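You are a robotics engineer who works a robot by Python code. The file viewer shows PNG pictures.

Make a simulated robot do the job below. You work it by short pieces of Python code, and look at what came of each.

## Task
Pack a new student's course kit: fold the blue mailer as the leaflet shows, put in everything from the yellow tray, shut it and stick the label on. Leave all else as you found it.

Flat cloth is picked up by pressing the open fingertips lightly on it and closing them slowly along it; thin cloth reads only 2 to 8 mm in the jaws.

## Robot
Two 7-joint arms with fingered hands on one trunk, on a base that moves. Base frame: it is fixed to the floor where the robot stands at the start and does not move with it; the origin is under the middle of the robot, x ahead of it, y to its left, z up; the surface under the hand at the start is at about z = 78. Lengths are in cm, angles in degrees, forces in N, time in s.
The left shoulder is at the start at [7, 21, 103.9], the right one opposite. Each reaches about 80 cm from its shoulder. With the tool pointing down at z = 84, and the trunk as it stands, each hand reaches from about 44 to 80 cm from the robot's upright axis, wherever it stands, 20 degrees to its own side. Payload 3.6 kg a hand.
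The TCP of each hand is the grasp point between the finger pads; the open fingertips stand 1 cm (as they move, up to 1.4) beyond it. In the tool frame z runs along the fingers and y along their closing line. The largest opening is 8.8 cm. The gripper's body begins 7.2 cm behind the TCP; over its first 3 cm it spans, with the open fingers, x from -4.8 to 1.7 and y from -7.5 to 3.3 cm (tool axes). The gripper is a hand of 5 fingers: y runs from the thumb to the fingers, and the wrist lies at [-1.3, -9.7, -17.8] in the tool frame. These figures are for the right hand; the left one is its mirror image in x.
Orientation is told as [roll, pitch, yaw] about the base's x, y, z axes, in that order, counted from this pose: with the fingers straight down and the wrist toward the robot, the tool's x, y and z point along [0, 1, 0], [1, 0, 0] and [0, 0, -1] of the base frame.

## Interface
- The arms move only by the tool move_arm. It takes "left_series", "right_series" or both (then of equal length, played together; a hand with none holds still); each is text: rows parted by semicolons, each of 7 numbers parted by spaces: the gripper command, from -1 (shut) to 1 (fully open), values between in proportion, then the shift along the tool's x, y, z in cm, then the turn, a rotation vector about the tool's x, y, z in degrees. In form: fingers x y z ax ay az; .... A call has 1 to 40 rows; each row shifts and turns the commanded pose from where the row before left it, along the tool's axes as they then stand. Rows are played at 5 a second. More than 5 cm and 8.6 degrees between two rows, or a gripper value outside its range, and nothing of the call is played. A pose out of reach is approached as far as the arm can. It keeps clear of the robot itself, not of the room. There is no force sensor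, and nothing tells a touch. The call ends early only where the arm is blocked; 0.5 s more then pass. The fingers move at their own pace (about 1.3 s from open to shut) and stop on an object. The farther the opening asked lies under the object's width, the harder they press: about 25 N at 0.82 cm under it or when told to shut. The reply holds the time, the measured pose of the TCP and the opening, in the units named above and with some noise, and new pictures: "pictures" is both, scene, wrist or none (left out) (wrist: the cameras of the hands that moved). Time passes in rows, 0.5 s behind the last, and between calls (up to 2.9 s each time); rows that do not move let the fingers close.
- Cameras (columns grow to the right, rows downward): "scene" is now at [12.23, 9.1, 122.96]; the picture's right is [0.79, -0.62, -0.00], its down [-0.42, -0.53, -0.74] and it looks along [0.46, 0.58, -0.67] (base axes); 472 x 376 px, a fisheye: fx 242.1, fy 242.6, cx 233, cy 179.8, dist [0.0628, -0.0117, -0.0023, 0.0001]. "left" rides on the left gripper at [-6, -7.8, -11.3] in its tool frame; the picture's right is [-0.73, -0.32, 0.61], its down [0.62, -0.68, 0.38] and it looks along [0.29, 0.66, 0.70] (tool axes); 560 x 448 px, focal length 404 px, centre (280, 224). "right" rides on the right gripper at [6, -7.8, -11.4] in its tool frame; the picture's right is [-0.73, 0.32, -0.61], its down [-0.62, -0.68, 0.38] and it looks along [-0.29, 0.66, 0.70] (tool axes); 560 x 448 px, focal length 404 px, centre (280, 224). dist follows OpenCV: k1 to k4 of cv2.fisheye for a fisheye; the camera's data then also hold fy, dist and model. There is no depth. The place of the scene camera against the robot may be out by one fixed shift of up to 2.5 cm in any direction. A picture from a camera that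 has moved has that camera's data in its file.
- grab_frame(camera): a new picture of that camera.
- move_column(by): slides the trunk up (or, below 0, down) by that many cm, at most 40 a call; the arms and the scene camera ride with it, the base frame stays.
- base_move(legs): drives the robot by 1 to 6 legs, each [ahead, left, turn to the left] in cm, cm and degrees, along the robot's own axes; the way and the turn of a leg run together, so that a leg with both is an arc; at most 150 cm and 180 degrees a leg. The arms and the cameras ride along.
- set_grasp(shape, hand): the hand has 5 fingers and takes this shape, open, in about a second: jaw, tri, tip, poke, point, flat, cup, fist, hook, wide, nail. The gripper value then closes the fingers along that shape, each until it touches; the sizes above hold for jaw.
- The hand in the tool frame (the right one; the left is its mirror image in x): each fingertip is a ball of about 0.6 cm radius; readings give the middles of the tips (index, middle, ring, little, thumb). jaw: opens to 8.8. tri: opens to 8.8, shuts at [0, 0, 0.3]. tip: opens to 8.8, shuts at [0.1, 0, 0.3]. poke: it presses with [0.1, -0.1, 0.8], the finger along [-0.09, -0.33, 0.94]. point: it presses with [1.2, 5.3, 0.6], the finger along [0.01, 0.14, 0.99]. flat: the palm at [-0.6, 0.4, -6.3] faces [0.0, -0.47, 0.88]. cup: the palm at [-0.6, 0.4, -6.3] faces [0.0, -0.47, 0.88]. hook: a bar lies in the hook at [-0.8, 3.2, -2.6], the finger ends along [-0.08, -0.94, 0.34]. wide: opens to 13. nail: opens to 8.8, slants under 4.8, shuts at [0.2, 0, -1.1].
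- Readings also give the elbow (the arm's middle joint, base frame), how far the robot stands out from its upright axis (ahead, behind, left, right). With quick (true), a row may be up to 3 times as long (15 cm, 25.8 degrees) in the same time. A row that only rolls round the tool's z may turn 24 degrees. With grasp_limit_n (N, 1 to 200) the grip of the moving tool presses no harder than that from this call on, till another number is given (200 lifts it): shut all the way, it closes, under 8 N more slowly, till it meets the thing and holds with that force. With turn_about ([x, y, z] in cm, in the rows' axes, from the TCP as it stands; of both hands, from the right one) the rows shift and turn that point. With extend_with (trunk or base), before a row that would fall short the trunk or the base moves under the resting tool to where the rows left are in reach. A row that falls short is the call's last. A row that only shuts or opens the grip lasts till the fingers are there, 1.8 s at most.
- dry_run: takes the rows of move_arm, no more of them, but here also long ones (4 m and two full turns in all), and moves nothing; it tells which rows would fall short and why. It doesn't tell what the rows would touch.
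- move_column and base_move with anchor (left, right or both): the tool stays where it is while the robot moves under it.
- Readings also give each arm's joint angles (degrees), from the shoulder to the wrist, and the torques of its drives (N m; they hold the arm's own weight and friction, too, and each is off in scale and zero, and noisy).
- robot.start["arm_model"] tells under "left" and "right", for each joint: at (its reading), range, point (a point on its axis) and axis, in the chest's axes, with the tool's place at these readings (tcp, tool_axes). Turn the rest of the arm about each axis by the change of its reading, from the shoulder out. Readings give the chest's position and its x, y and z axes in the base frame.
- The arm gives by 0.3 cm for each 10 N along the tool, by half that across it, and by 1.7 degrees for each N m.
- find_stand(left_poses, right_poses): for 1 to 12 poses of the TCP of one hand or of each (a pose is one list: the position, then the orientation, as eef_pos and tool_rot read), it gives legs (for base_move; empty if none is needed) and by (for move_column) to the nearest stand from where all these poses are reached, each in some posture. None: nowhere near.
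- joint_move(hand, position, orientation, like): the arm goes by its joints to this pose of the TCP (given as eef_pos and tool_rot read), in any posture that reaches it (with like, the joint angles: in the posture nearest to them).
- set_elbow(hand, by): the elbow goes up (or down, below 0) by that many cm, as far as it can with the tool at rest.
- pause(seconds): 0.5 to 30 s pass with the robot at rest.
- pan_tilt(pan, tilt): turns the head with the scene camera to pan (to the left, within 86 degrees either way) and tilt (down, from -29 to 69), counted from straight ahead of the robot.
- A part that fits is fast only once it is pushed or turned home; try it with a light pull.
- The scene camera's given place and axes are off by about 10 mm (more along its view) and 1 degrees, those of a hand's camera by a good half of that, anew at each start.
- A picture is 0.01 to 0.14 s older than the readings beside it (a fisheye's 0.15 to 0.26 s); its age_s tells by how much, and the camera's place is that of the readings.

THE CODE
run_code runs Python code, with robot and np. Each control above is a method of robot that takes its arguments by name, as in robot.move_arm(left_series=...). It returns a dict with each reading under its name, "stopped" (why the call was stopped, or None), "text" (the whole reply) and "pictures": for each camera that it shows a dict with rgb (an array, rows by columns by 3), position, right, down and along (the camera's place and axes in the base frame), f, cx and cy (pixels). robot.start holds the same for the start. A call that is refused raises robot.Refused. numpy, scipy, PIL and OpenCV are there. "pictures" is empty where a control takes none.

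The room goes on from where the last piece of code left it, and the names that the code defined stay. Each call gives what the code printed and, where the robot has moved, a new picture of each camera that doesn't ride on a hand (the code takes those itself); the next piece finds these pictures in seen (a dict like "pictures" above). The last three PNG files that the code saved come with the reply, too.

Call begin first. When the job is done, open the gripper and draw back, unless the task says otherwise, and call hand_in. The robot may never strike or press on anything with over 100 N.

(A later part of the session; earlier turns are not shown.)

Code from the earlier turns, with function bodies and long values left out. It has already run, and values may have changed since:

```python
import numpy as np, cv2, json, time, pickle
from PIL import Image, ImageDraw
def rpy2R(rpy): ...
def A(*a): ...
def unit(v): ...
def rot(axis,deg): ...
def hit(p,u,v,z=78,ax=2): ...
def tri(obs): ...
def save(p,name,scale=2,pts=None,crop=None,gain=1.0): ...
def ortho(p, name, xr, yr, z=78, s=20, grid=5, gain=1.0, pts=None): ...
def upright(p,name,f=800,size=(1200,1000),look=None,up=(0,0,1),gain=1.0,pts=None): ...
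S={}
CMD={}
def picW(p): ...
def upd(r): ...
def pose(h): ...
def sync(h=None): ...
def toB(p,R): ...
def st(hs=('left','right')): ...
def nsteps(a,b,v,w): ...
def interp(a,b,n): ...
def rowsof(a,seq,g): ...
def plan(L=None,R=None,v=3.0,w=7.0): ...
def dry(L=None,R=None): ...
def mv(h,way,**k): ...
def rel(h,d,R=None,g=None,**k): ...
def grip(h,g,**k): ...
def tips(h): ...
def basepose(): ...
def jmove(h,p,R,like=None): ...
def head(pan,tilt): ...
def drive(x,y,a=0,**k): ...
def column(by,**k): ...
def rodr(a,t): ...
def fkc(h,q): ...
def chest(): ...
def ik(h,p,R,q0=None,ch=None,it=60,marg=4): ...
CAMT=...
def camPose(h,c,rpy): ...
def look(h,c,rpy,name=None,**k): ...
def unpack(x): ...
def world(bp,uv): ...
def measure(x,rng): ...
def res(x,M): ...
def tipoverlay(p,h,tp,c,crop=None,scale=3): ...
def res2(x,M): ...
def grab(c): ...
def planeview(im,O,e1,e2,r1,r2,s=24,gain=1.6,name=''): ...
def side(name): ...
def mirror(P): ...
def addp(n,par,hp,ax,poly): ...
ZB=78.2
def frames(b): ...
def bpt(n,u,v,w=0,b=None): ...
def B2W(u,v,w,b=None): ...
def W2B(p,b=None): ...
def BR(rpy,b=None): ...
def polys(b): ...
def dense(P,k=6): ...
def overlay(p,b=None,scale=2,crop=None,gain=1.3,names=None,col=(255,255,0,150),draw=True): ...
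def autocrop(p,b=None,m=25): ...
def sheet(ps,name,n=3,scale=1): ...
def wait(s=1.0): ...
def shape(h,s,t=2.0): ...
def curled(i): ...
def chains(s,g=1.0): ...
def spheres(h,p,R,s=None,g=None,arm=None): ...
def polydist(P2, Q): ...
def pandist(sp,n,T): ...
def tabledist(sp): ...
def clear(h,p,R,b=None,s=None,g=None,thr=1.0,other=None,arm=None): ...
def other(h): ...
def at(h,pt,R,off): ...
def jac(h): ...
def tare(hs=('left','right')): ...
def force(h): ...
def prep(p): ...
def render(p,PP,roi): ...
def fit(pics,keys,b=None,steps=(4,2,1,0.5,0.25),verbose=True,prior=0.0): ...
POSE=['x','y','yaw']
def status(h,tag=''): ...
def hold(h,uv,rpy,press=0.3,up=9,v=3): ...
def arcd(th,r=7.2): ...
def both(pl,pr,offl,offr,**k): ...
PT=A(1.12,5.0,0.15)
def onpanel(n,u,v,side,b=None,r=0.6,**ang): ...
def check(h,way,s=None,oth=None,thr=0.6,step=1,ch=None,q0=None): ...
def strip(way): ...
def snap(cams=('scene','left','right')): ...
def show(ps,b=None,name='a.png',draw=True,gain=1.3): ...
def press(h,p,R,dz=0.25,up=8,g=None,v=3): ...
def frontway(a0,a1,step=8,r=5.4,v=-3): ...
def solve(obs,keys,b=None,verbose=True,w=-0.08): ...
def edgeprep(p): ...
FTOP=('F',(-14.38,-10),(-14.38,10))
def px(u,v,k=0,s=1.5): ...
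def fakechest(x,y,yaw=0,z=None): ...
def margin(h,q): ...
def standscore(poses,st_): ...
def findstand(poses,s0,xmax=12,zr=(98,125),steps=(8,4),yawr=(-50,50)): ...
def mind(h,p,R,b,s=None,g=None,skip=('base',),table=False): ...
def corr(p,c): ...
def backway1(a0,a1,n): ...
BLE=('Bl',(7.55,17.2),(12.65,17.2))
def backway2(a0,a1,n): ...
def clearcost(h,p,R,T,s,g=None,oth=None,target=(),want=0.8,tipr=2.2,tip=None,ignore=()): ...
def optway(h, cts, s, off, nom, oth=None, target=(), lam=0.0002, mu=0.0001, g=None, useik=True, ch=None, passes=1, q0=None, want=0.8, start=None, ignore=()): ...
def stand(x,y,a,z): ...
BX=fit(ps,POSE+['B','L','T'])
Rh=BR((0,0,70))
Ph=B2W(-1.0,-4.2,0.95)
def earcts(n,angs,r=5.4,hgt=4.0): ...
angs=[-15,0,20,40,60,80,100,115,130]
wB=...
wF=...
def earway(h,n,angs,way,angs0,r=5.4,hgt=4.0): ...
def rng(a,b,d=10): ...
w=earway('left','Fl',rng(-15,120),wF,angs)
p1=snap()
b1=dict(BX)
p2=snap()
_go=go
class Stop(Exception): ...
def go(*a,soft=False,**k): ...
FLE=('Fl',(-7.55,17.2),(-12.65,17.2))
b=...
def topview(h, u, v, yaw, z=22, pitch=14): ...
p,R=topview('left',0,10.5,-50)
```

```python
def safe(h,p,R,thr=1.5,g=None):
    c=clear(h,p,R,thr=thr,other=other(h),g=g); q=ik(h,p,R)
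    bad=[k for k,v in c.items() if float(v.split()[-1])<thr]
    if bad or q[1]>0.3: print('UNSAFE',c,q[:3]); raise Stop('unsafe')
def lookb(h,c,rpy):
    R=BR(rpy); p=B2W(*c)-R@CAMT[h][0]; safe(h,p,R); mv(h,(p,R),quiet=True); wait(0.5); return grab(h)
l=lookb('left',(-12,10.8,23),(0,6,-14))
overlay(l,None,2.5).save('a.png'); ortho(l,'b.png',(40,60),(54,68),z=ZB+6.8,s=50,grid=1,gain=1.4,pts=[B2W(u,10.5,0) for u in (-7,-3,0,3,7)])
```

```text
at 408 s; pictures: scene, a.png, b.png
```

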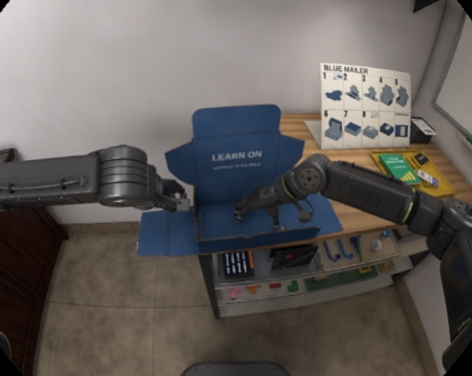

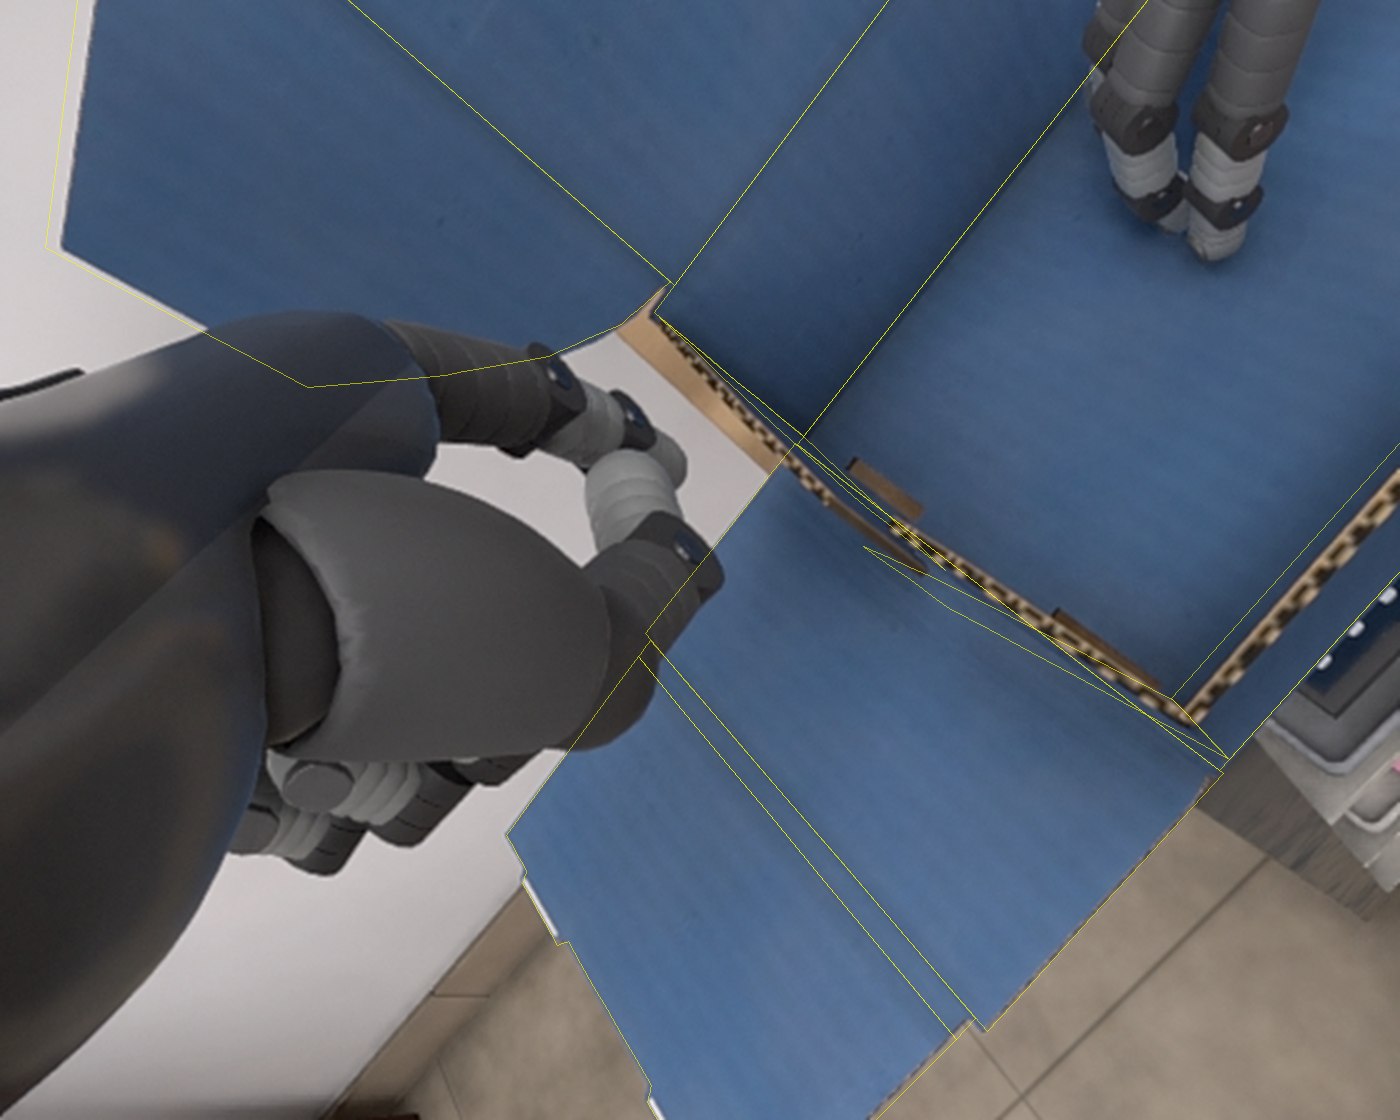

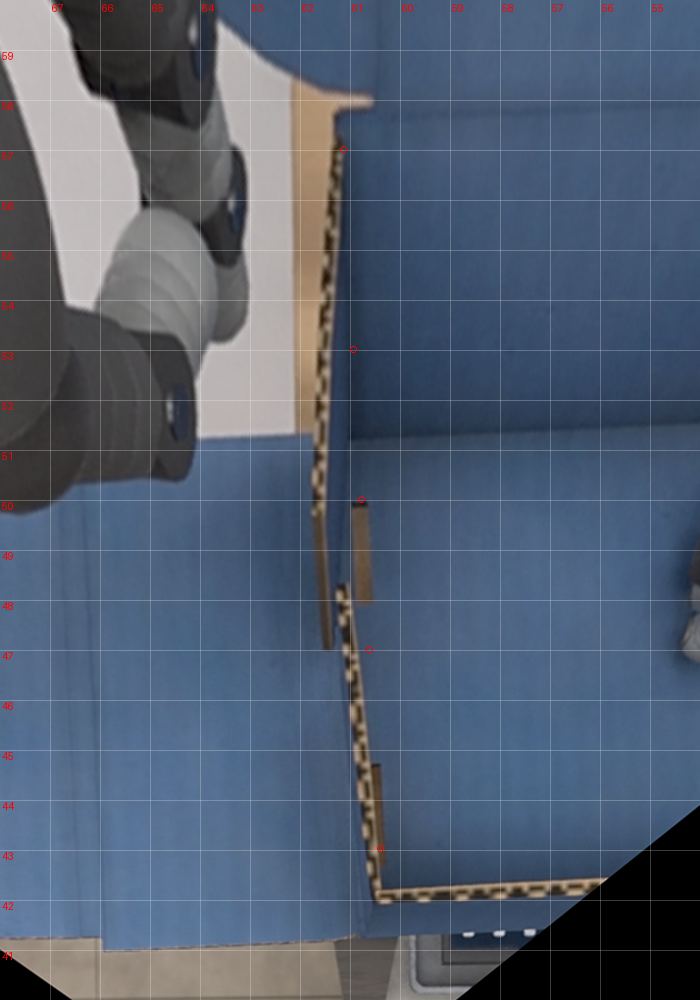

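```python
BX.update(Bl=82,Fl=86,F=84.7)
w=earway('left','Bl',rng(60,129),wB,angs)
mv('left',[(CMD['left'][0]+A(0,6,0),None),(w[0][0]+A(0,3,6),w[0][1]),w[0][:2]],quiet=True)
mv('left',strip(w),v=1.2,quiet=True); mv('left',strip(w[::-1]),v=1.2,quiet=True)
w=earway('left','Fl',rng(60,131.5),wF,angs)
mv('left',[(CMD['left'][0]+A(0,2,6),None),(w[0][0]+A(0,2,6),w[0][1]),w[0][:2]],quiet=True)
mv('left',strip(w),v=1.2,quiet=True); mv('left',strip(w[::-1]),v=1.2,quiet=True)
rel('left',(0,0,9),quiet=True)
l=lookb('left',(-12,10.8,23),(0,6,-14))
def boxortho(p,ur,vr,w=6.8,s=50,gain=1.4,b=None):
    b=b or BX; Rz=rot([0,0,1],b['yaw']); im=planeview(p,B2W(0,0,w,b),-Rz[:,1],-Rz[:,0],(-vr[1],-vr[0]),(-ur[1],-ur[0]),s=s,gain=gain); d=ImageDraw.Draw(im,'RGBA')
    def q(u,v): return ((vr[1]-v)*s,(ur[1]-u)*s)
    d.line([q(-7.15,10.5),q(7.15,10.5),q(7.15,-10.5),q(-7.15,-10.5),q(-7.15,10.5)],fill=(255,0,0,160)); return im
boxortho(l,(-10,10),(5,16)).save('a.png')
```

```text
at 431 s; pictures: scene, a.png
```

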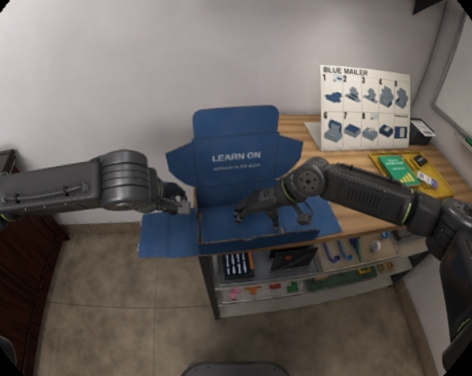

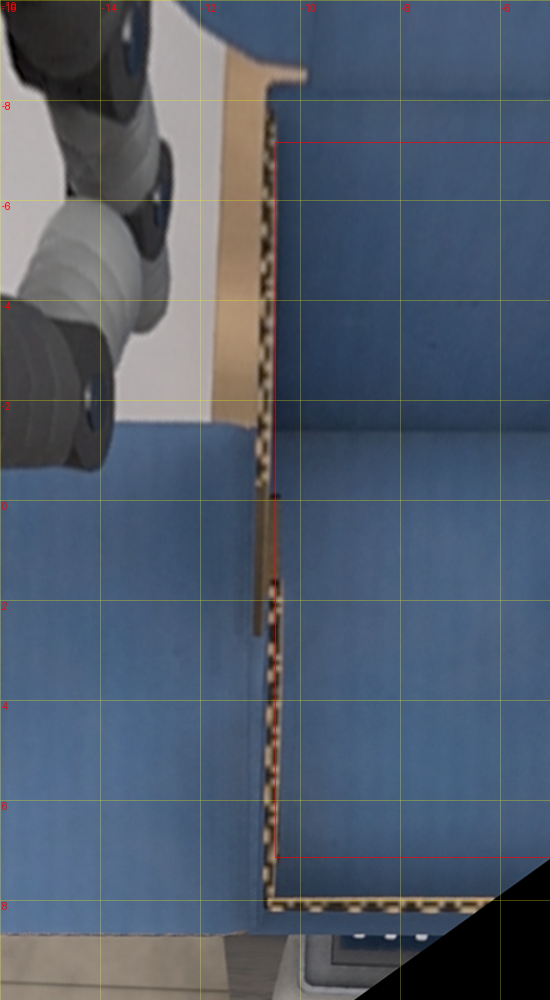

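```python
BX.update(Bl=89,Fl=90.5,F=83.5,B=87)
go(R=(CMD['right'][0]+A(0,0,11),None),v=2,quiet=True)
go(L=(A(44,72,96),rpy2R([0,0,-35])),R=(A(44,28,96),rpy2R([0,-10,40])),quiet=True)
shape('left','jaw',0); shape('right','point',0)
drive(-3,44,5); head(0,45)
ps=snap(); BX=fit(ps,POSE+['B','L','T']); show(ps)
Rh=BR((0,0,-70)); Ph=B2W(-1.0,3.4,0.95)
print(clear('left',Ph,Rh,thr=2),ik('left',Ph,Rh)[:3])
oth=spheres('left',Ph,Rh,'jaw',1)
def mir(way): return [(-w[4][0],w[4][1],-w[4][2]) for w in way]
wBr=optway('right',earcts('Br',angs),'point',PT,mir(wB),oth,target=('Br',))
check('right',wBr,oth=oth,thr=0.8)
wFr=optway('right',earcts('Fr',angs),'point',PT,mir(wF),oth,target=('Fr',))
check('right',wFr,oth=oth,thr=0.8)
```

```text
base [-3.28 43.31  5.2 ] None
fit 22086 {'x': 50.62, 'y': 50.28, 'yaw': 2.7, 'z': 78.2, 'F': 83.5, 'B': 87.5, 'L': -3.0, 'T': 4.5, 'Fl': 90.5, 'Bl': 89.0, 'Wl': 6.0}
{'base': 'middle 0.1', 'Fl': 'thumb 1.7', 'table': 'middle 0.3'} (array([ 69.83,  35.37, -85.21,  87.85,  89.56, -48.08, -26.44]), np.float64(2.1683198553528097e-14), np.float64(1.692439228651431e-14))
rpy [(-18, -23, 97), (-16, -25, 97), (-12, -23, 97), (-12, -23, 97), (-12, -23, 97), (-12, -23, 97), (-12, -23, 97), (-12, -23, 95), (-12, -29, 91)]
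0 [62.6 30.7 80.6] ik 0.0 0.0 [  61   27  -52   34  119  -75 -110] {'Br': 'index 0.8'}
1 [61.3 30.3 80.5] ik 0.0 0.0 [  60   28  -51   37  121  -76 -108] {'Br': 'index -0.4'}
2 [59.4 30.2 80.6] ik 0.0 0.0 [  60   32  -56   45  123  -75 -103] {'Br': 'index -0.1'}
3 [57.6 30.9 80.7] ik 0.0 0.0 [ 56  36 -55  55 122 -71 -98] {'Br': 'index -0.1'}
4 [56.2 32.1 80.8] ik 0.0 0.0 [ 53  38 -54  63 121 -68 -95] {'Br': 'index -0.1'}
5 [55.2 33.7 80.8] ik 0.0 0.0 [ 52  38 -53  67 119 -66 -92] {'Br': 'index -0.1'}
6 [54.8 35.6 80.8] ik 0.0 0.0 [ 51  37 -53  69 117 -64 -89] {'Br': 'index -0.0'}
7 [54.8 36.9 80.8] ik 0.0 0.0 [ 50  36 -52  71 114 -62 -86] {'Br': 'index -0.0'}
8 [55.  38.3 80.3] ik 0.0 0.0 [ 44  33 -44  72 112 -59 -86] {'Br': 'index -0.0', 'Wr': 'little 0.7'}
rpy [(16, -22, 38), (14, -22, 38), (14, -22, 38), (14, -22, 38), (14, -22, 38), (14, -22, 38), (14, -22, 38), (14, -22, 38), (18, -22, 46)]
0 [38.9 30.5 79.9] ik 0.0 0.0 [ 38  76 -73 125  46  -9  32] {}
1 [40.3 30.2 80.1] ik 0.0 0.0 [ 37  75 -70 124  48 -11  29] {'Fr': 'index -0.0'}
2 [42.1 30.3 80.3] ik 0.0 0.0 [ 40  73 -71 121  58 -12  20] {'Fr': 'index -0.1'}
3 [43.9 31.1 80.5] ik 0.0 0.0 [ 41  70 -69 118  63 -15  16] {'Fr': 'index -0.1'}
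4 [45.2 32.4 80.7] ik 0.0 0.0 [ 40  66 -66 116  63 -18  15] {'Fr': 'index -0.1'}
5 [46.  34.1 80.8] ik 0.0 0.0 [ 38  62 -62 115  60 -22  17] {'Fr': 'index -0.1'}
6 [46.2 36.  80.8] ik 0.0 0.0 [ 37  58 -60 115  55 -25  20] {'Fr': 'index -0.0'}
7 [45.9 37.4 80.8] ik 0.0 0.0 [ 35  56 -58 116  52 -28  22] {'Fr': 'index -0.0'}
8 [45.8 38.4 80.6] ik 0.0 0.0 [ 43  55 -65 108  85 -25  -8] {'Fr': 'index -0.0'}
at 444 s; pictures: scene, a.png
```

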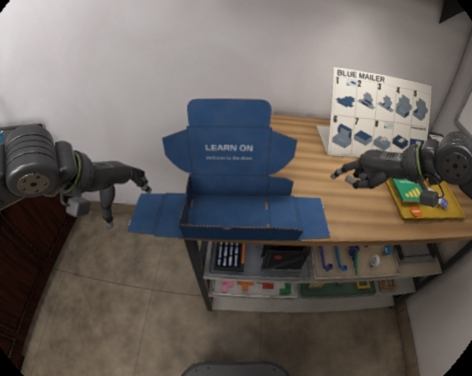

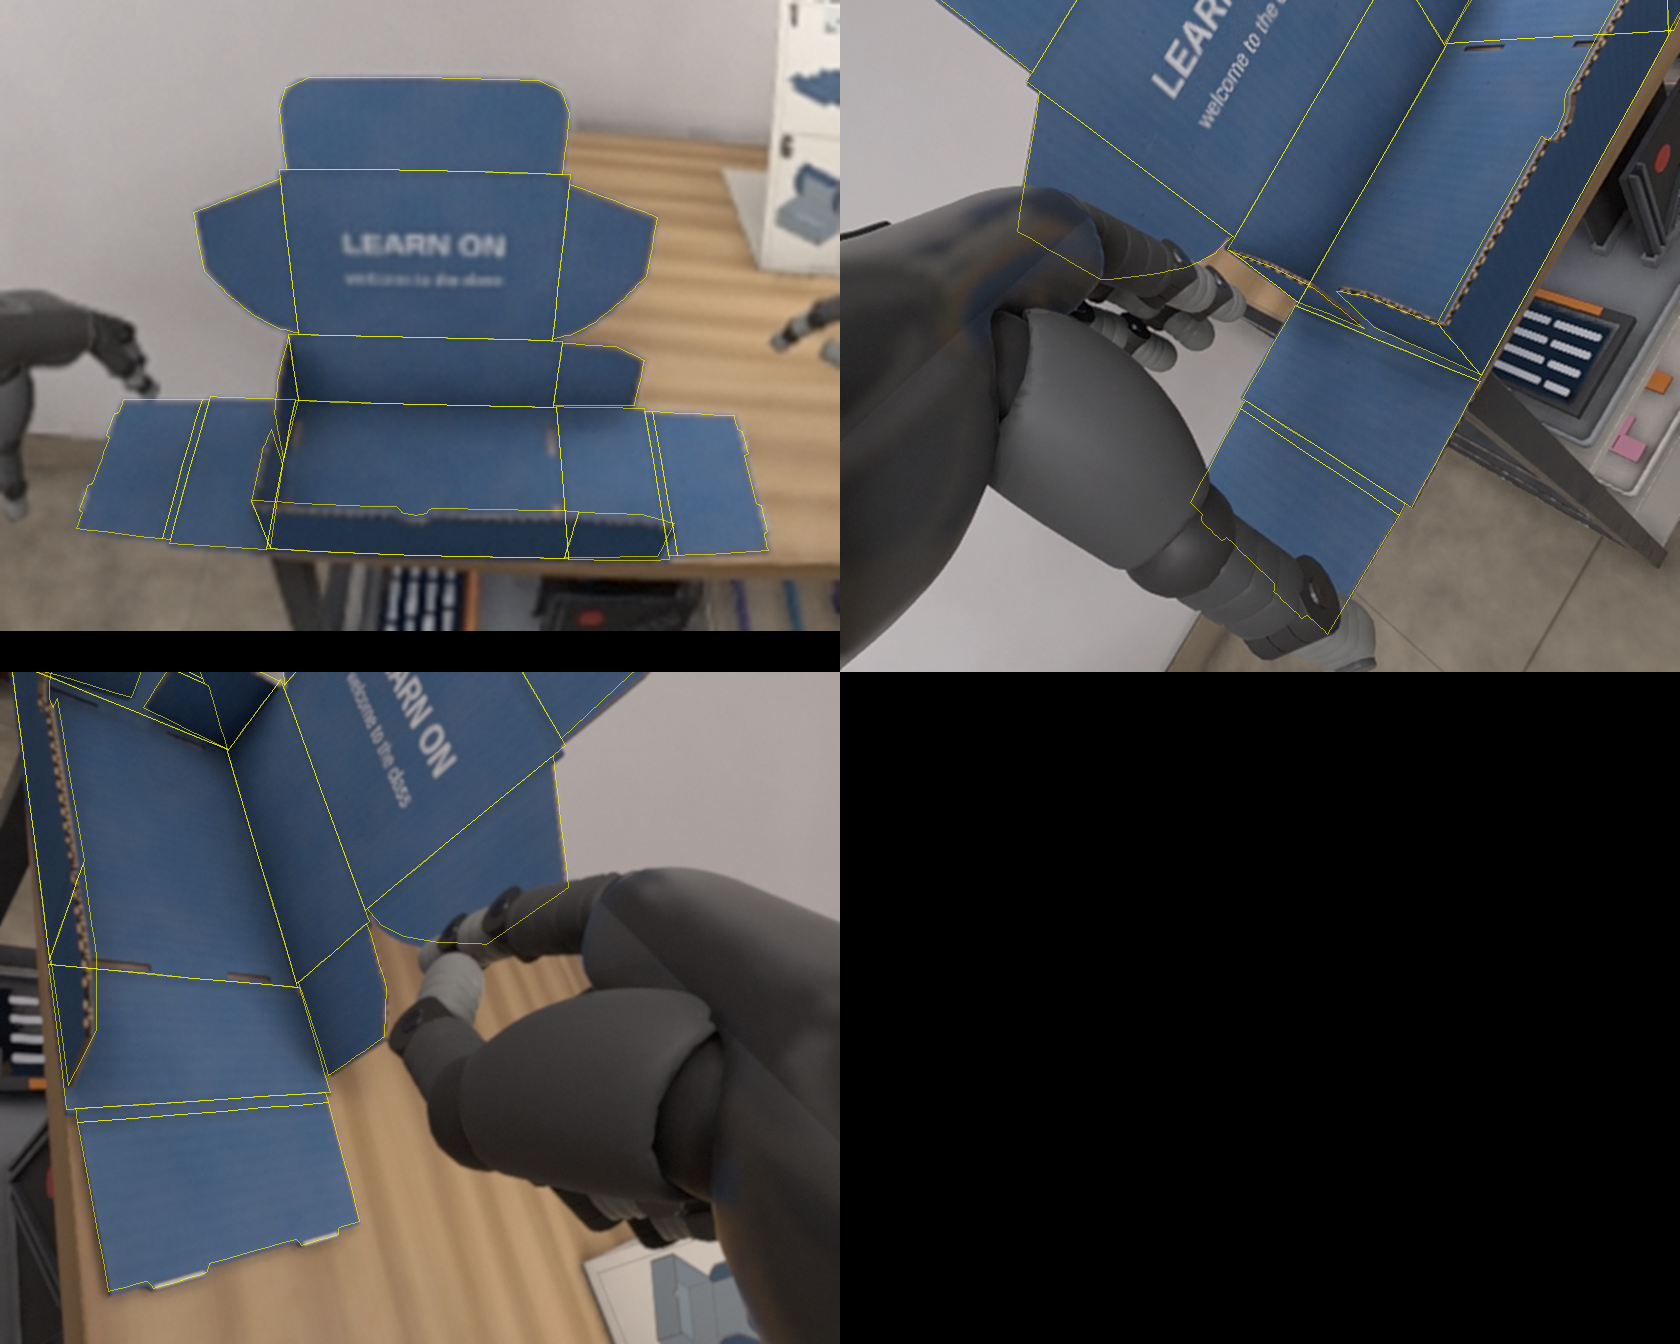

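```python
press('left',Ph,Rh,dz=0.6,up=11.5)
w=earway('right','Br',rng(-15,127),wBr,angs)
mv('right',[(w[0][0]+A(-4,-10,10),w[0][1]),(w[0][0]+A(0,-5,1),w[0][1]),w[0][:2]],quiet=True); tare(['right'])
mv('right',strip(w),v=1.2); status('right'); status('left')
mv('right',strip(earway('right','Br',rng(127,60),wBr,angs)),v=1.2,quiet=True); BX['Br']=88
w=earway('right','Fr',rng(-15,128),wFr,angs)
mv('right',[(CMD['right'][0]+A(0,-6,7),None),(w[0][0]+A(1,-4,8),w[0][1]),(w[0][0]+A(0,-1,4),w[0][1]),w[0][:2]],quiet=True)
mv('right',strip(w),v=1.2); status('right'); status('left')
mv('right',strip(earway('right','Fr',rng(128,60),wFr,angs)),v=1.2,quiet=True); BX['Fr']=88
rel('right',(0,0,9),quiet=True)
r=lookb('right',(-12,-10.8,23),(0,6,18))
sheet([boxortho(r,(-10,10),(-16,-5)),overlay(r,None,2)],'a.png',2)
```

```text
press left p [49.35 53.65 79.08] err [-0.11  0.02  0.53] F [-1.8  1.   9.5] idx [-0.5   4.96  0.25] th [ 0.   -5.04  0.07]
right p [54.95 38.1  80.3 ] rpy [-11.9 -27.7  94.5] w 0.01  err [-0.01  0.06 -0.11] 0.1deg q [ 55  40 -67  73 130 -51 -92] elb [28.  7. 96.]
 right p [54.95 38.1  80.3 ] err [-0.01  0.06 -0.11] F [-1.1 -0.5  0.7] idx [ 1.12  5.32 -0.09] th [ 1.6  2.5 -2.2]
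 left p [49.35 53.66 79.08] err [-0.12  0.03  0.53] F [-2.5  1.3 11.2] idx [-0.5   4.96  0.25] th [ 0.   -5.04  0.07]
right p [45.93 38.34 80.7 ] rpy [ 17.5 -22.   47.6] w 0.0  err [0.09 0.09 0.04] 0.0deg q [  72   58 -101  110   82   -8    7] elb [ 25.   0. 104.]
 right p [45.93 38.34 80.7 ] err [0.09 0.09 0.04] F [-3.6 -6.1  5.9] idx [ 1.26  5.33 -0.06] th [ 1.6  2.5 -2.2]
 left p [49.28 53.74 79.14] err [-0.18  0.11  0.59] F [-1.2  1.1 10.6] idx [-0.5   4.96  0.25] th [ 0.   -5.04  0.07]
at 476 s; pictures: scene
```

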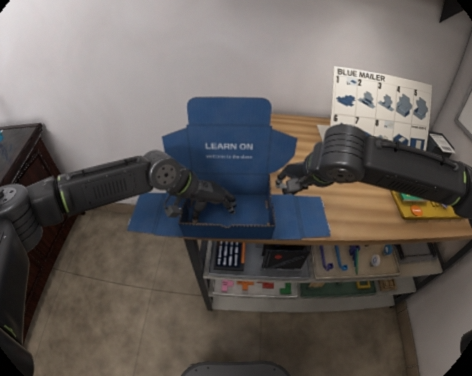

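```python
import os
print(os.path.getmtime('a.png'))
boxortho(r,(-10,10),(-16,-5)).save('e1.png'); overlay(r,None,2).save('e2.png')
```

```text
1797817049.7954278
at 476 s; pictures: e1.png, e2.png
```

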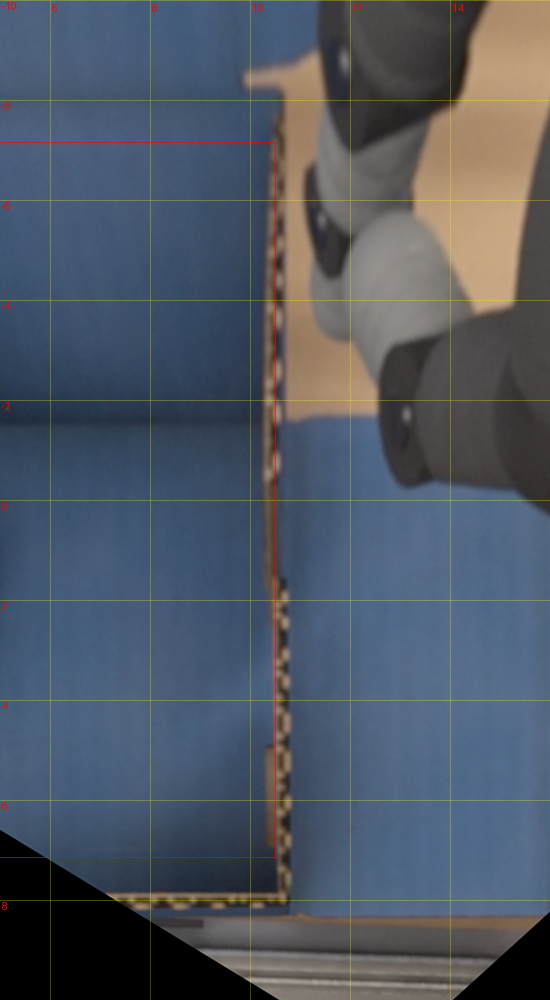

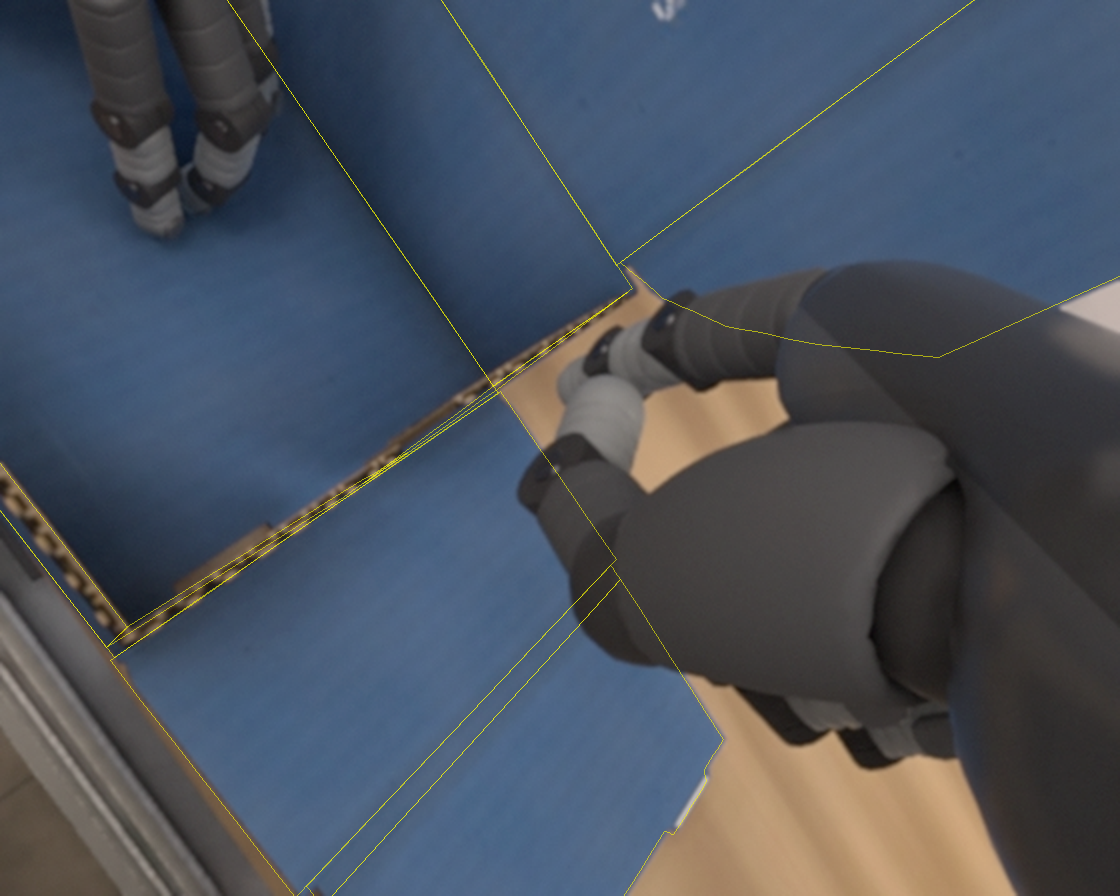

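```python
BX.update(Br=91,Fr=90,F=83.5,B=86)
lib12=r'''
def jawy(g): return 0.6+4.4*(g+1)/2
def sidestate(sd,S_,phi,b=None):
    bb=dict(b or BX); bb['S'+sd]=S_; bb['P'+sd]=phi/2; bb['I'+sd]=phi/2; return bb
def sidepose(sd,S_,phi,r,pitch,g=1.0,u=0.3,yaw=90):
    h='left' if sd=='l' else 'right'; sg=1 if sd=='l' else -1; bb=sidestate(sd,S_,phi)
    P=bpt('I'+sd,u,sg*(18.8+r),-0.79,bb); R=BR((0,pitch,-yaw*sg))
    return (at(h,P,R,A(-0.9,jawy(g),0.3)),R,g,bb)
def pinchpose(sd,phi,r,wt=None,u=0.3,S_=90,extra=0.0):
    h='left' if sd=='l' else 'right'; sg=1 if sd=='l' else -1; bb=sidestate(sd,S_,phi)
    f=W2B(bpt('I'+sd,u,sg*(18.8+r),-0.79,bb)); wt=min(f[2],5.8) if wt is None else wt
    t=W2B(bpt('S'+sd,u,sg*(10.8+wt),-0.8-extra,bb))
    dv=abs(t[1]-f[1]); dw=f[2]-t[2]; pitch=-np.degrees(np.arctan2(dw,dv)); half=np.hypot(dv,dw)/2
    g=float(np.clip((half-0.6)/4.4*2-1,-1,1)); R=BR((0,pitch,-90*sg))
    return (at(h,B2W(*f),R,A(-0.9,jawy(g),0.3)),R,g,bb)
'''
open('lib12.py','w').write(lib12); exec(lib12)
def sideway1(sd):
    w=[]
    for S_,phi,pitch in [(-8,0,-66),(0,5,-66),(10,12,-64),(20,18,-60),(32,20,-54),(45,20,-46),(58,20,-38),(70,20,-31),(80,20,-26),(90,20,-22)]:
        w.append(sidepose(sd,S_,phi,5.0,pitch))
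    return w
def sideway2(sd): return [sidepose(sd,90,phi,5.0,p) for phi,p in [(30,-20),(42,-18),(54,-16),(66,-14),(78,-12),(90,-10),(100,-10)]]
def sideway3(sd): return [pinchpose(sd,phi,5.0) for phi in (104,116,128,138,148,157,165,172,180)]
Rh=BR((0,0,75)); Ph=B2W(-1.0,-4.9,0.95); gh=0.6
oth=spheres('right',Ph,Rh,'jaw',gh); print(clear('right',Ph,Rh,s='jaw',g=gh,thr=2))
W=sideway1('l')+sideway2('l')+sideway3('l')
s=findstand({'left':[W[0],W[5],W[9],W[16],W[-1]],'right':[(Ph,Rh)]},(0,66,-15,108),xmax=10)
check('left',W,s='jaw',oth=oth,ch=fakechest(*s),q0=A(60,50,-60,80,120,-50,-70),thr=0.5); print([round(w[2],2) for w in W])
```

```text
{'base': 'middle 0.1', 'Fr': 'thumb 1.0', 'Sr': 'thumb 1.4', 'table': 'middle 0.3'}
stand [  8.  74.   3. 100.] 17.3
0 [48.8 76.1 71.2] ik 0.0 0.0 [ 11  21 -26  89 128 -67 -95] {'Il': 'ring -0.7'}
1 [48.8 76.4 73.4] ik 0.0 0.0 [ 11  22 -25  94 127 -66 -91] {'Il': 'ring -0.7'}
2 [48.8 76.3 76.4] ik 0.0 0.0 [ 12  23 -24 100 124 -62 -83] {'Il': 'middle -0.7'}
3 [48.8 75.7 79.3] ik 0.0 0.0 [ 15  26 -26 106 119 -58 -74] {'Il': 'middle -0.3'}
4 [48.9 74.6 82.1] ik 0.0 0.0 [ 22  29 -30 112 113 -54 -62] {'Il': 'middle -0.1'}
5 [48.9 73.1 84.7] ik 0.0 0.0 [ 34  33 -39 116 105 -50 -47] {'Il': 'middle 0.0'}
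6 [49.  71.1 86.9] ik 0.0 0.0 [ 48  34 -49 117  99 -48 -33] {'Il': 'middle 0.0'}
7 [49.1 68.9 88.4] ik 0.0 0.0 [ 61  32 -59 116  95 -47 -22] {'Il': 'middle 0.0'}
8 [49.2 66.8 89.2] ik 0.0 0.0 [ 71  29 -66 113  94 -47 -15] {'Il': 'middle 0.0'}
9 [49.3 64.7 89.6] ik 0.0 0.0 [ 77  25 -71 110  93 -48 -10] {'Il': 'middle 0.0'}
10 [49.4 63.9 89.5] ik 0.0 0.0 [ 80  23 -74 109  93 -48  -9] {'Il': 'middle 0.0'}
11 [49.4 62.9 89.1] ik 0.0 0.0 [ 82  21 -76 107  93 -48  -8] {'Il': 'middle 0.0'}
12 [49.5 62.1 88.6] ik 0.0 0.0 [ 84  19 -78 105  92 -48  -7] {'Il': 'middle 0.0'}
13 [49.5 61.4 87.9] ik 0.0 0.0 [ 85  17 -80 103  92 -49  -6] {'Il': 'middle 0.0'}
14 [49.5 60.9 87.1] ik 0.0 0.0 [ 86  15 -81 102  92 -49  -5] {'Il': 'middle 0.0'}
15 [49.5 60.6 86.2] ik 0.0 0.0 [ 87  14 -83 101  92 -50  -5] {'Il': 'middle 0.0'}
16 [49.5 60.5 85.3] ik 0.0 0.0 [ 86  14 -83 101  91 -49  -5] {'Il': 'middle 0.0'}
17 [49.6 58.7 85. ] ik 0.0 0.0 [ 83  12 -82 100  88 -47  -5] {'Fl': 'thumb 0.5', 'Sl': 'thumb 0.0', 'Pl': 'thumb 0.1', 'Il': 'middle 0.0'}
18 [49.6 58.8 84.5] ik 0.0 0.0 [ 89   8 -87  95  92 -53  -4] {'Fl': 'thumb 0.4', 'Sl': 'thumb -0.2', 'Pl': 'thumb -0.2', 'Il': 'middle 0.0'}
19 [49.6 58.9 83.7] ik 0.0 0.0 [ 91   6 -89  93  94 -54  -4] {'Fl': 'thumb 0.3', 'Sl': 'thumb -0.4', 'Pl': 'thumb -0.3', 'Il': 'middle 0.0'}
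20 [49.6 59.2 82.9] ik 0.0 0.0 [ 90   6 -89  94  93 -54  -4] {'Fl': 'thumb 0.2', 'Sl': 'thumb -0.4', 'Pl': 'thumb -0.3', 'Il': 'index -0.0'}
21 [49.6 59.5 82.2] ik 0.0 0.0 [ 90   7 -90  94  92 -53  -4] {'Fl': 'thumb 0.2', 'Sl': 'thumb -0.3', 'Pl': 'thumb -0.1', 'Il': 'index -0.0'}
22 [49.6 59.8 81.7] ik 0.0 0.0 [ 89   8 -90  95  91 -53  -4] {'Fl': 'thumb 0.2', 'Sl': 'thumb -0.2', 'Pl': 'thumb 0.0', 'Il': 'index -0.0'}
23 [49.6 60.1 81.3] ik 0.0 0.0 [ 88   8 -90  95  91 -53  -4] {'Fl': 'thumb 0.2', 'Sl': 'thumb -0.2', 'Pl': 'thumb 0.3', 'Il': 'index -0.1'}
24 [49.5 60.4 81.1] ik 0.0 0.0 [ 88   9 -90  96  90 -53  -4] {'Fl': 'thumb 0.3', 'Sl': 'thumb -0.1', 'Pl': 'thumb 0.4', 'Il': 'index -0.1'}
25 [49.5 60.7 80.8] ik 0.0 0.0 [ 88   9 -90  96  90 -53  -4] {'Fl': 'thumb 0.3', 'Sl': 'thumb -0.1', 'Pl': 'little 0.5', 'Il': 'index -0.1'}
[1.0, 1.0, 1.0, 1.0, 1.0, 1.0, 1.0, 1.0, 1.0, 1.0, 1.0, 1.0, 1.0, 1.0, 1.0, 1.0, 1.0, 0.21, 0.14, 0.05, -0.06, -0.19, -0.34, -0.48, -0.61, -0.76]
at 476 s; pictures: none, as the robot has not moved
```

```python
go(L=(CMD['left'][0]+A(0,0,11.5),None),R=(CMD['right'][0]+A(-2,-8,4),None),v=2,quiet=True)
go(L=(A(36,70,104),rpy2R([0,-15,-50])),R=(A(33,16,104),rpy2R([0,-10,50])),quiet=True)
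shape('right','jaw',0)
drive(7,72,2); st()
print(clear('right',CMD['right'][0]-A(0,0,9),CMD['right'][1],thr=4))
column(101-S['chest position'][2]); head(-25,42)
ps=snap(); BX=fit(ps,POSE+['B','L','T']); show(ps)
```

```text
base [ 6.89 72.48  1.9 ] None
left p [ 47.16  97.04 104.32] rpy [  0. -15. -53.] w 8.2  err [0. 0. 0.] 0.0deg q [ 91  87 -73 127 115 -54 -16] elb [ 16. 125. 111.]
right p [ 41.61  43.24 103.96] rpy [ -0.1 -10.1  47. ] w 8.55  err [0. 0. 0.] 0.0deg q [101 108 -77 134 118 -64 -17] elb [  9.  22. 110.]
{}
chest [-19.64, 70.36, 101.15] None
fit 19232 {'x': 50.62, 'y': 50.34, 'yaw': 2.7, 'z': 78.2, 'F': 83.5, 'B': 86.0, 'L': -4.5, 'T': 15.0, 'Fl': 90.5, 'Bl': 89.0, 'Wl': 6.0, 'Fr': 90.0, 'Br': 91.0}
at 490 s; pictures: scene, a.png
```

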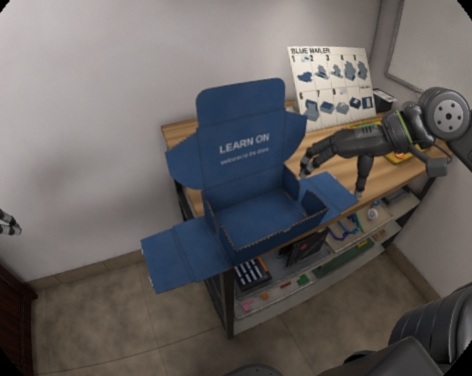

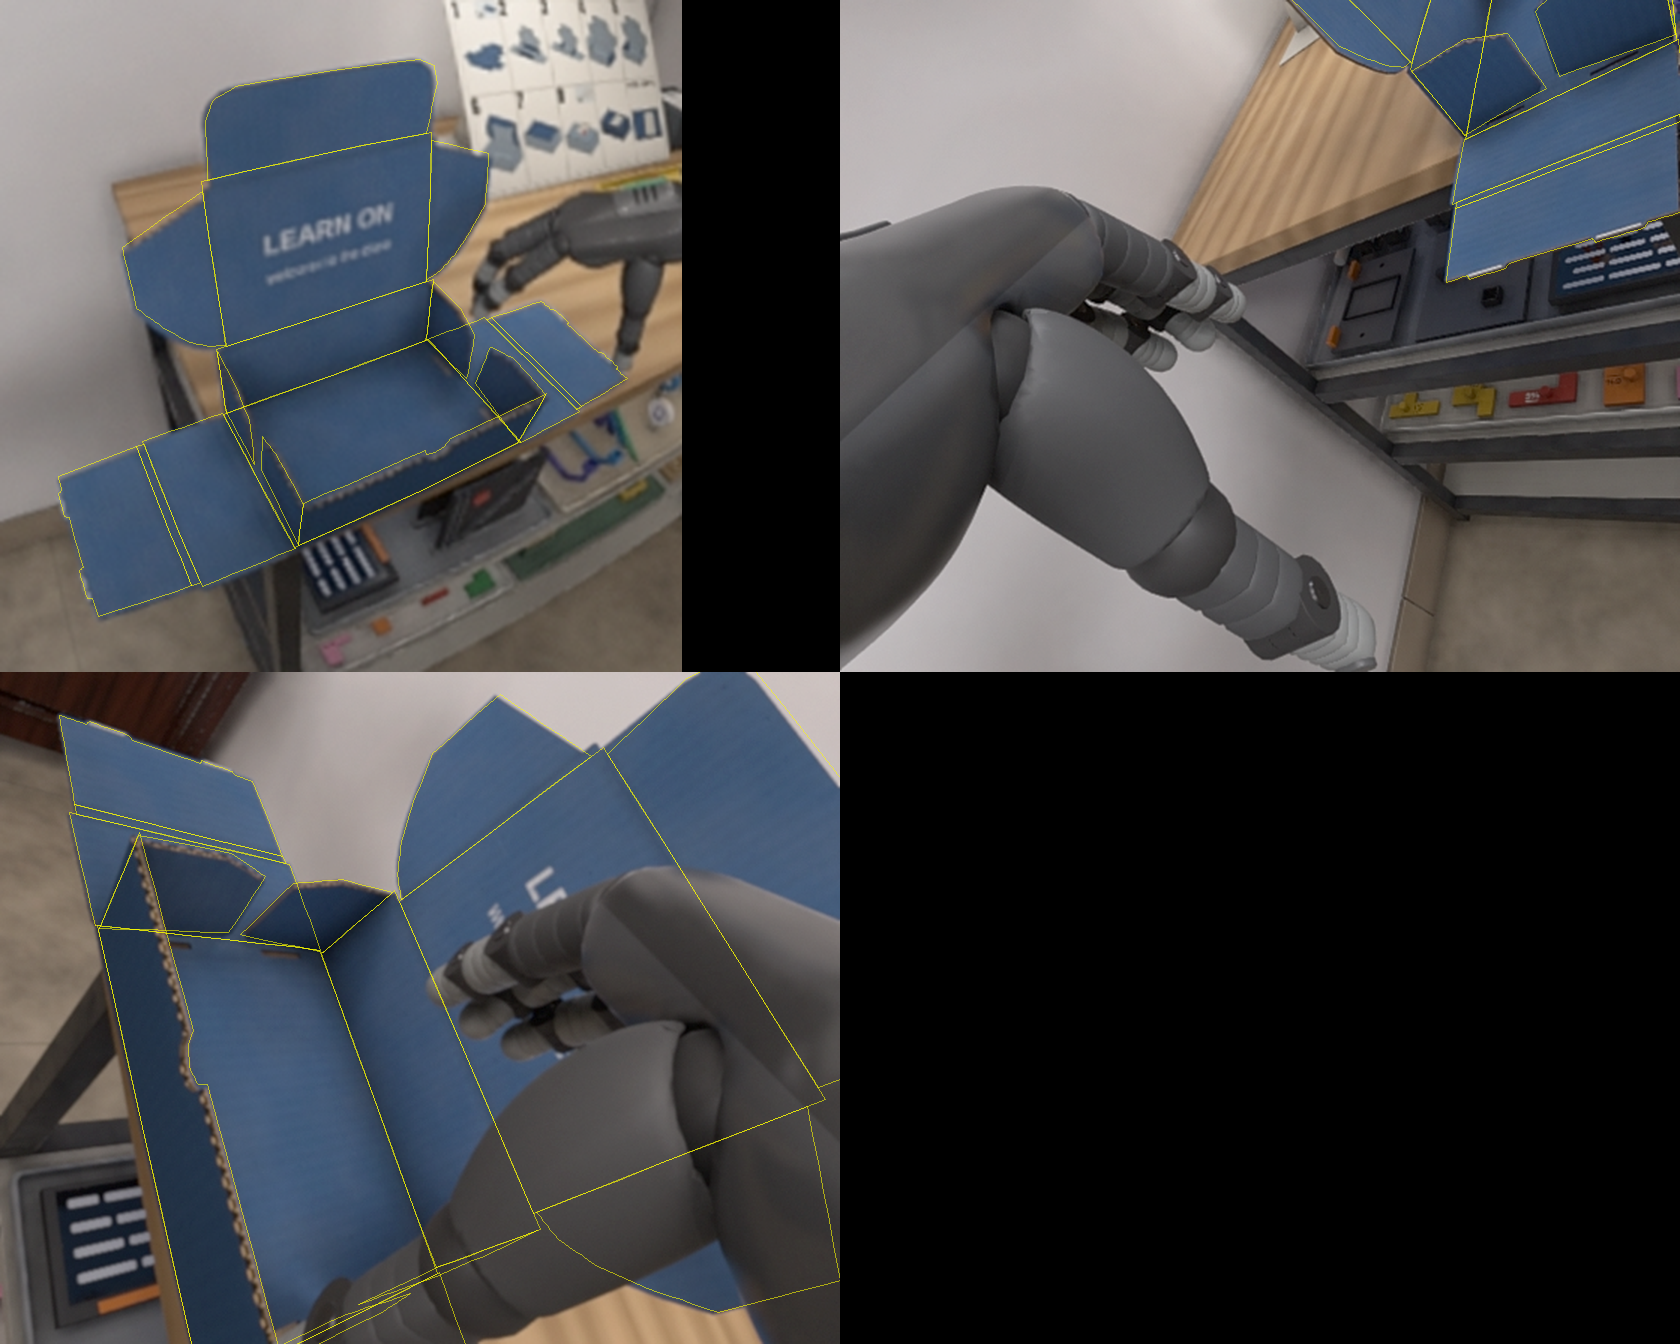

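```python
BX.update(T=4,L=-2)
Rh=BR((0,0,75)); Ph=B2W(-1.0,-4.7,0.95)
press('right',Ph,Rh,dz=0.7,up=11,g=0.6)
W1=sideway1('l')
mv('left',[(W1[0][0]+A(0,12,10),W1[0][1]),(W1[0][0]+A(0,7,0),W1[0][1]),W1[0][:2]],quiet=True); tare(['left'])
mv('left',strip(W1[:7]),v=1.2); status('left'); status('right')
ps=snap(); b=fit([ps[0],ps[2]],['Sl',{'Pl':1,'Il':1}],W1[6][3]); show(ps,b)
```

```text
press right p [49.88 45.78 79.15] err [0.03 0.18 0.7 ] F [-0.8 -2.2 17. ] idx [0.52 3.96 0.41] th [-0.04 -4.28  0.18]
left p [48.97 71.1  86.76] rpy [  0.3 -38.2 -87.6] w 8.19  err [-0.07 -0.06 -0.16] 0.3deg q [ 57  42 -62 115 112 -38 -42] elb [ 33. 113.  89.]
 left p [48.97 71.1  86.76] err [-0.07 -0.06 -0.16] F [-6.6  4.9 -3.9] idx [-0.5   4.96  0.25] th [ 0.   -5.04  0.07]
 right p [49.82 45.64 79.17] err [-0.02  0.04  0.72] F [-2.2 -2.7 20.8] idx [0.5  3.79 0.45] th [-0.03 -4.06  0.42]
fit 12441 {'x': 50.62, 'y': 50.34, 'yaw': 2.7, 'z': 78.2, 'F': 83.5, 'B': 86.0, 'L': -2.0, 'T': 4.0, 'Fl': 90.5, 'Bl': 89.0, 'Wl': 6.0, 'Sl': 54.5, 'Pl': 11.0, 'Il': 11.0, 'Fr': 90.0, 'Br': 91.0}
at 506 s; pictures: scene, a.png
```

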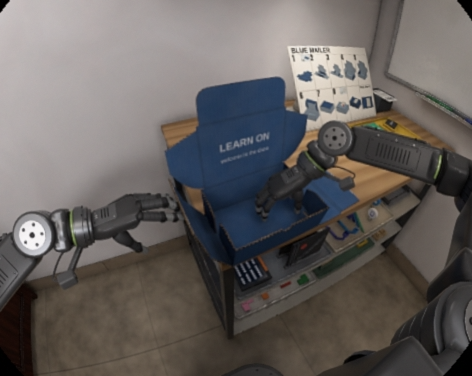

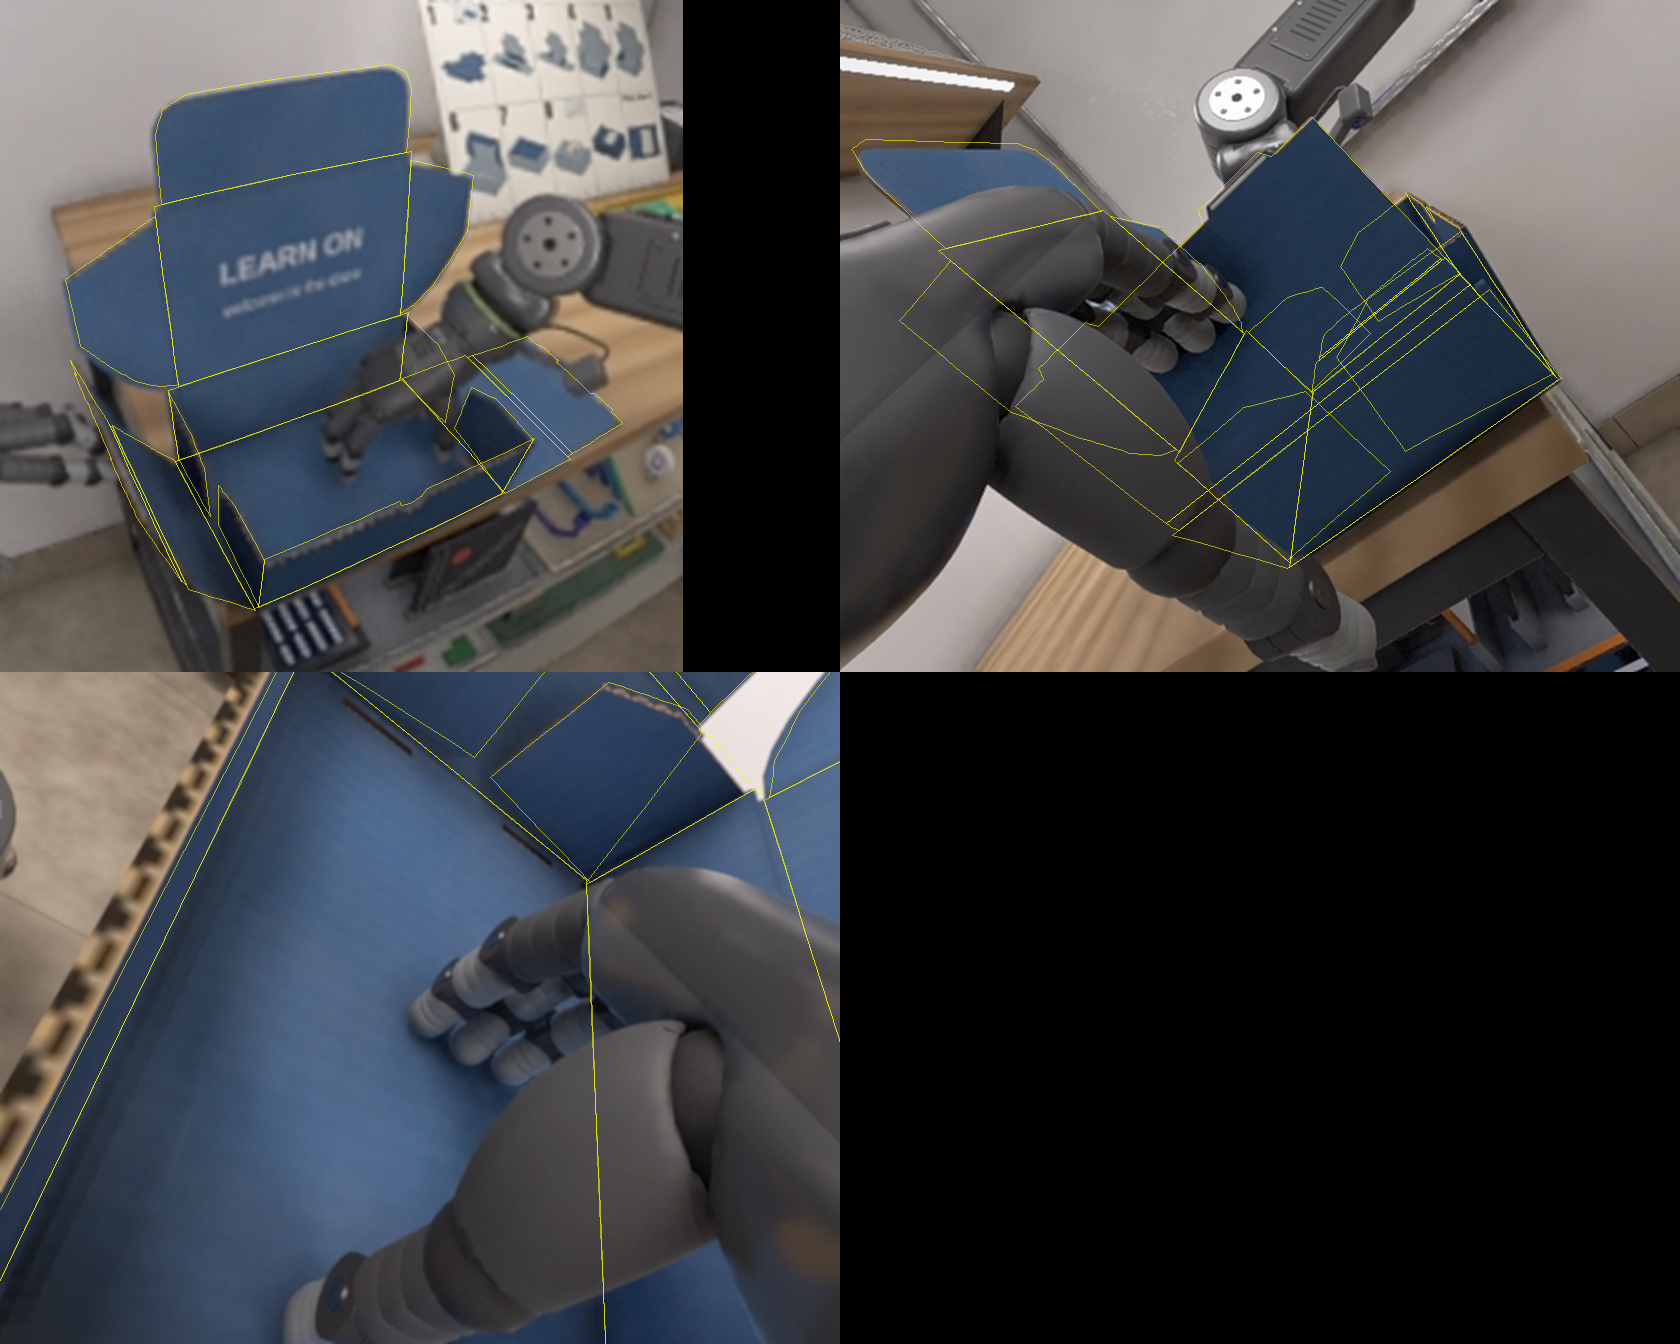

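```python
W2=sideway2('l')
mv('left',strip(W1[7:]+W2[:2]),v=1.0); status('left'); status('right')
p1=snap(); b1=W2[1][3]
mv('left',strip(W2[2:]),v=1.0); status('left'); status('right')
p2=snap(); b2=W2[-1][3]
show(p1[:2],b1,'s1.png'); show(p2,b2,'s2.png')
```

```text
left p [49.28 62.86 89.  ] rpy [  0.2 -18.  -87.5] w 8.11  err [-0.15 -0.09 -0.14] 0.2deg q [ 80  24 -75 107  94 -49 -11] elb [ 41. 105.  97.]
 left p [49.28 62.86 89.  ] err [-0.15 -0.09 -0.14] F [-8.8 13.3 -4.3] idx [-0.5   4.96  0.25] th [ 0.   -5.04  0.07]
 right p [49.83 45.59 79.13] err [-0.02 -0.01  0.68] F [-2.4 -2.9 20.9] idx [0.51 3.89 0.45] th [-0.08 -4.11  0.07]
left p [49.42 60.23 85.18] rpy [  0.2 -10.2 -87.4] w 8.18  err [-0.13 -0.29 -0.12] 0.3deg q [ 81  16 -80 101  89 -52  -8] elb [ 43. 101.  97.]
 left p [49.42 60.23 85.18] err [-0.13 -0.29 -0.12] F [-8.9 11.7 -1.6] idx [-0.5   4.96  0.25] th [ 0.   -5.04  0.07]
 right p [49.83 45.61 79.15] err [-0.02  0.01  0.7 ] F [-2.5 -2.8 21.6] idx [0.51 3.89 0.45] th [ 0.01 -4.11  0.32]
at 513 s; pictures: scene, s1.png, s2.png
```

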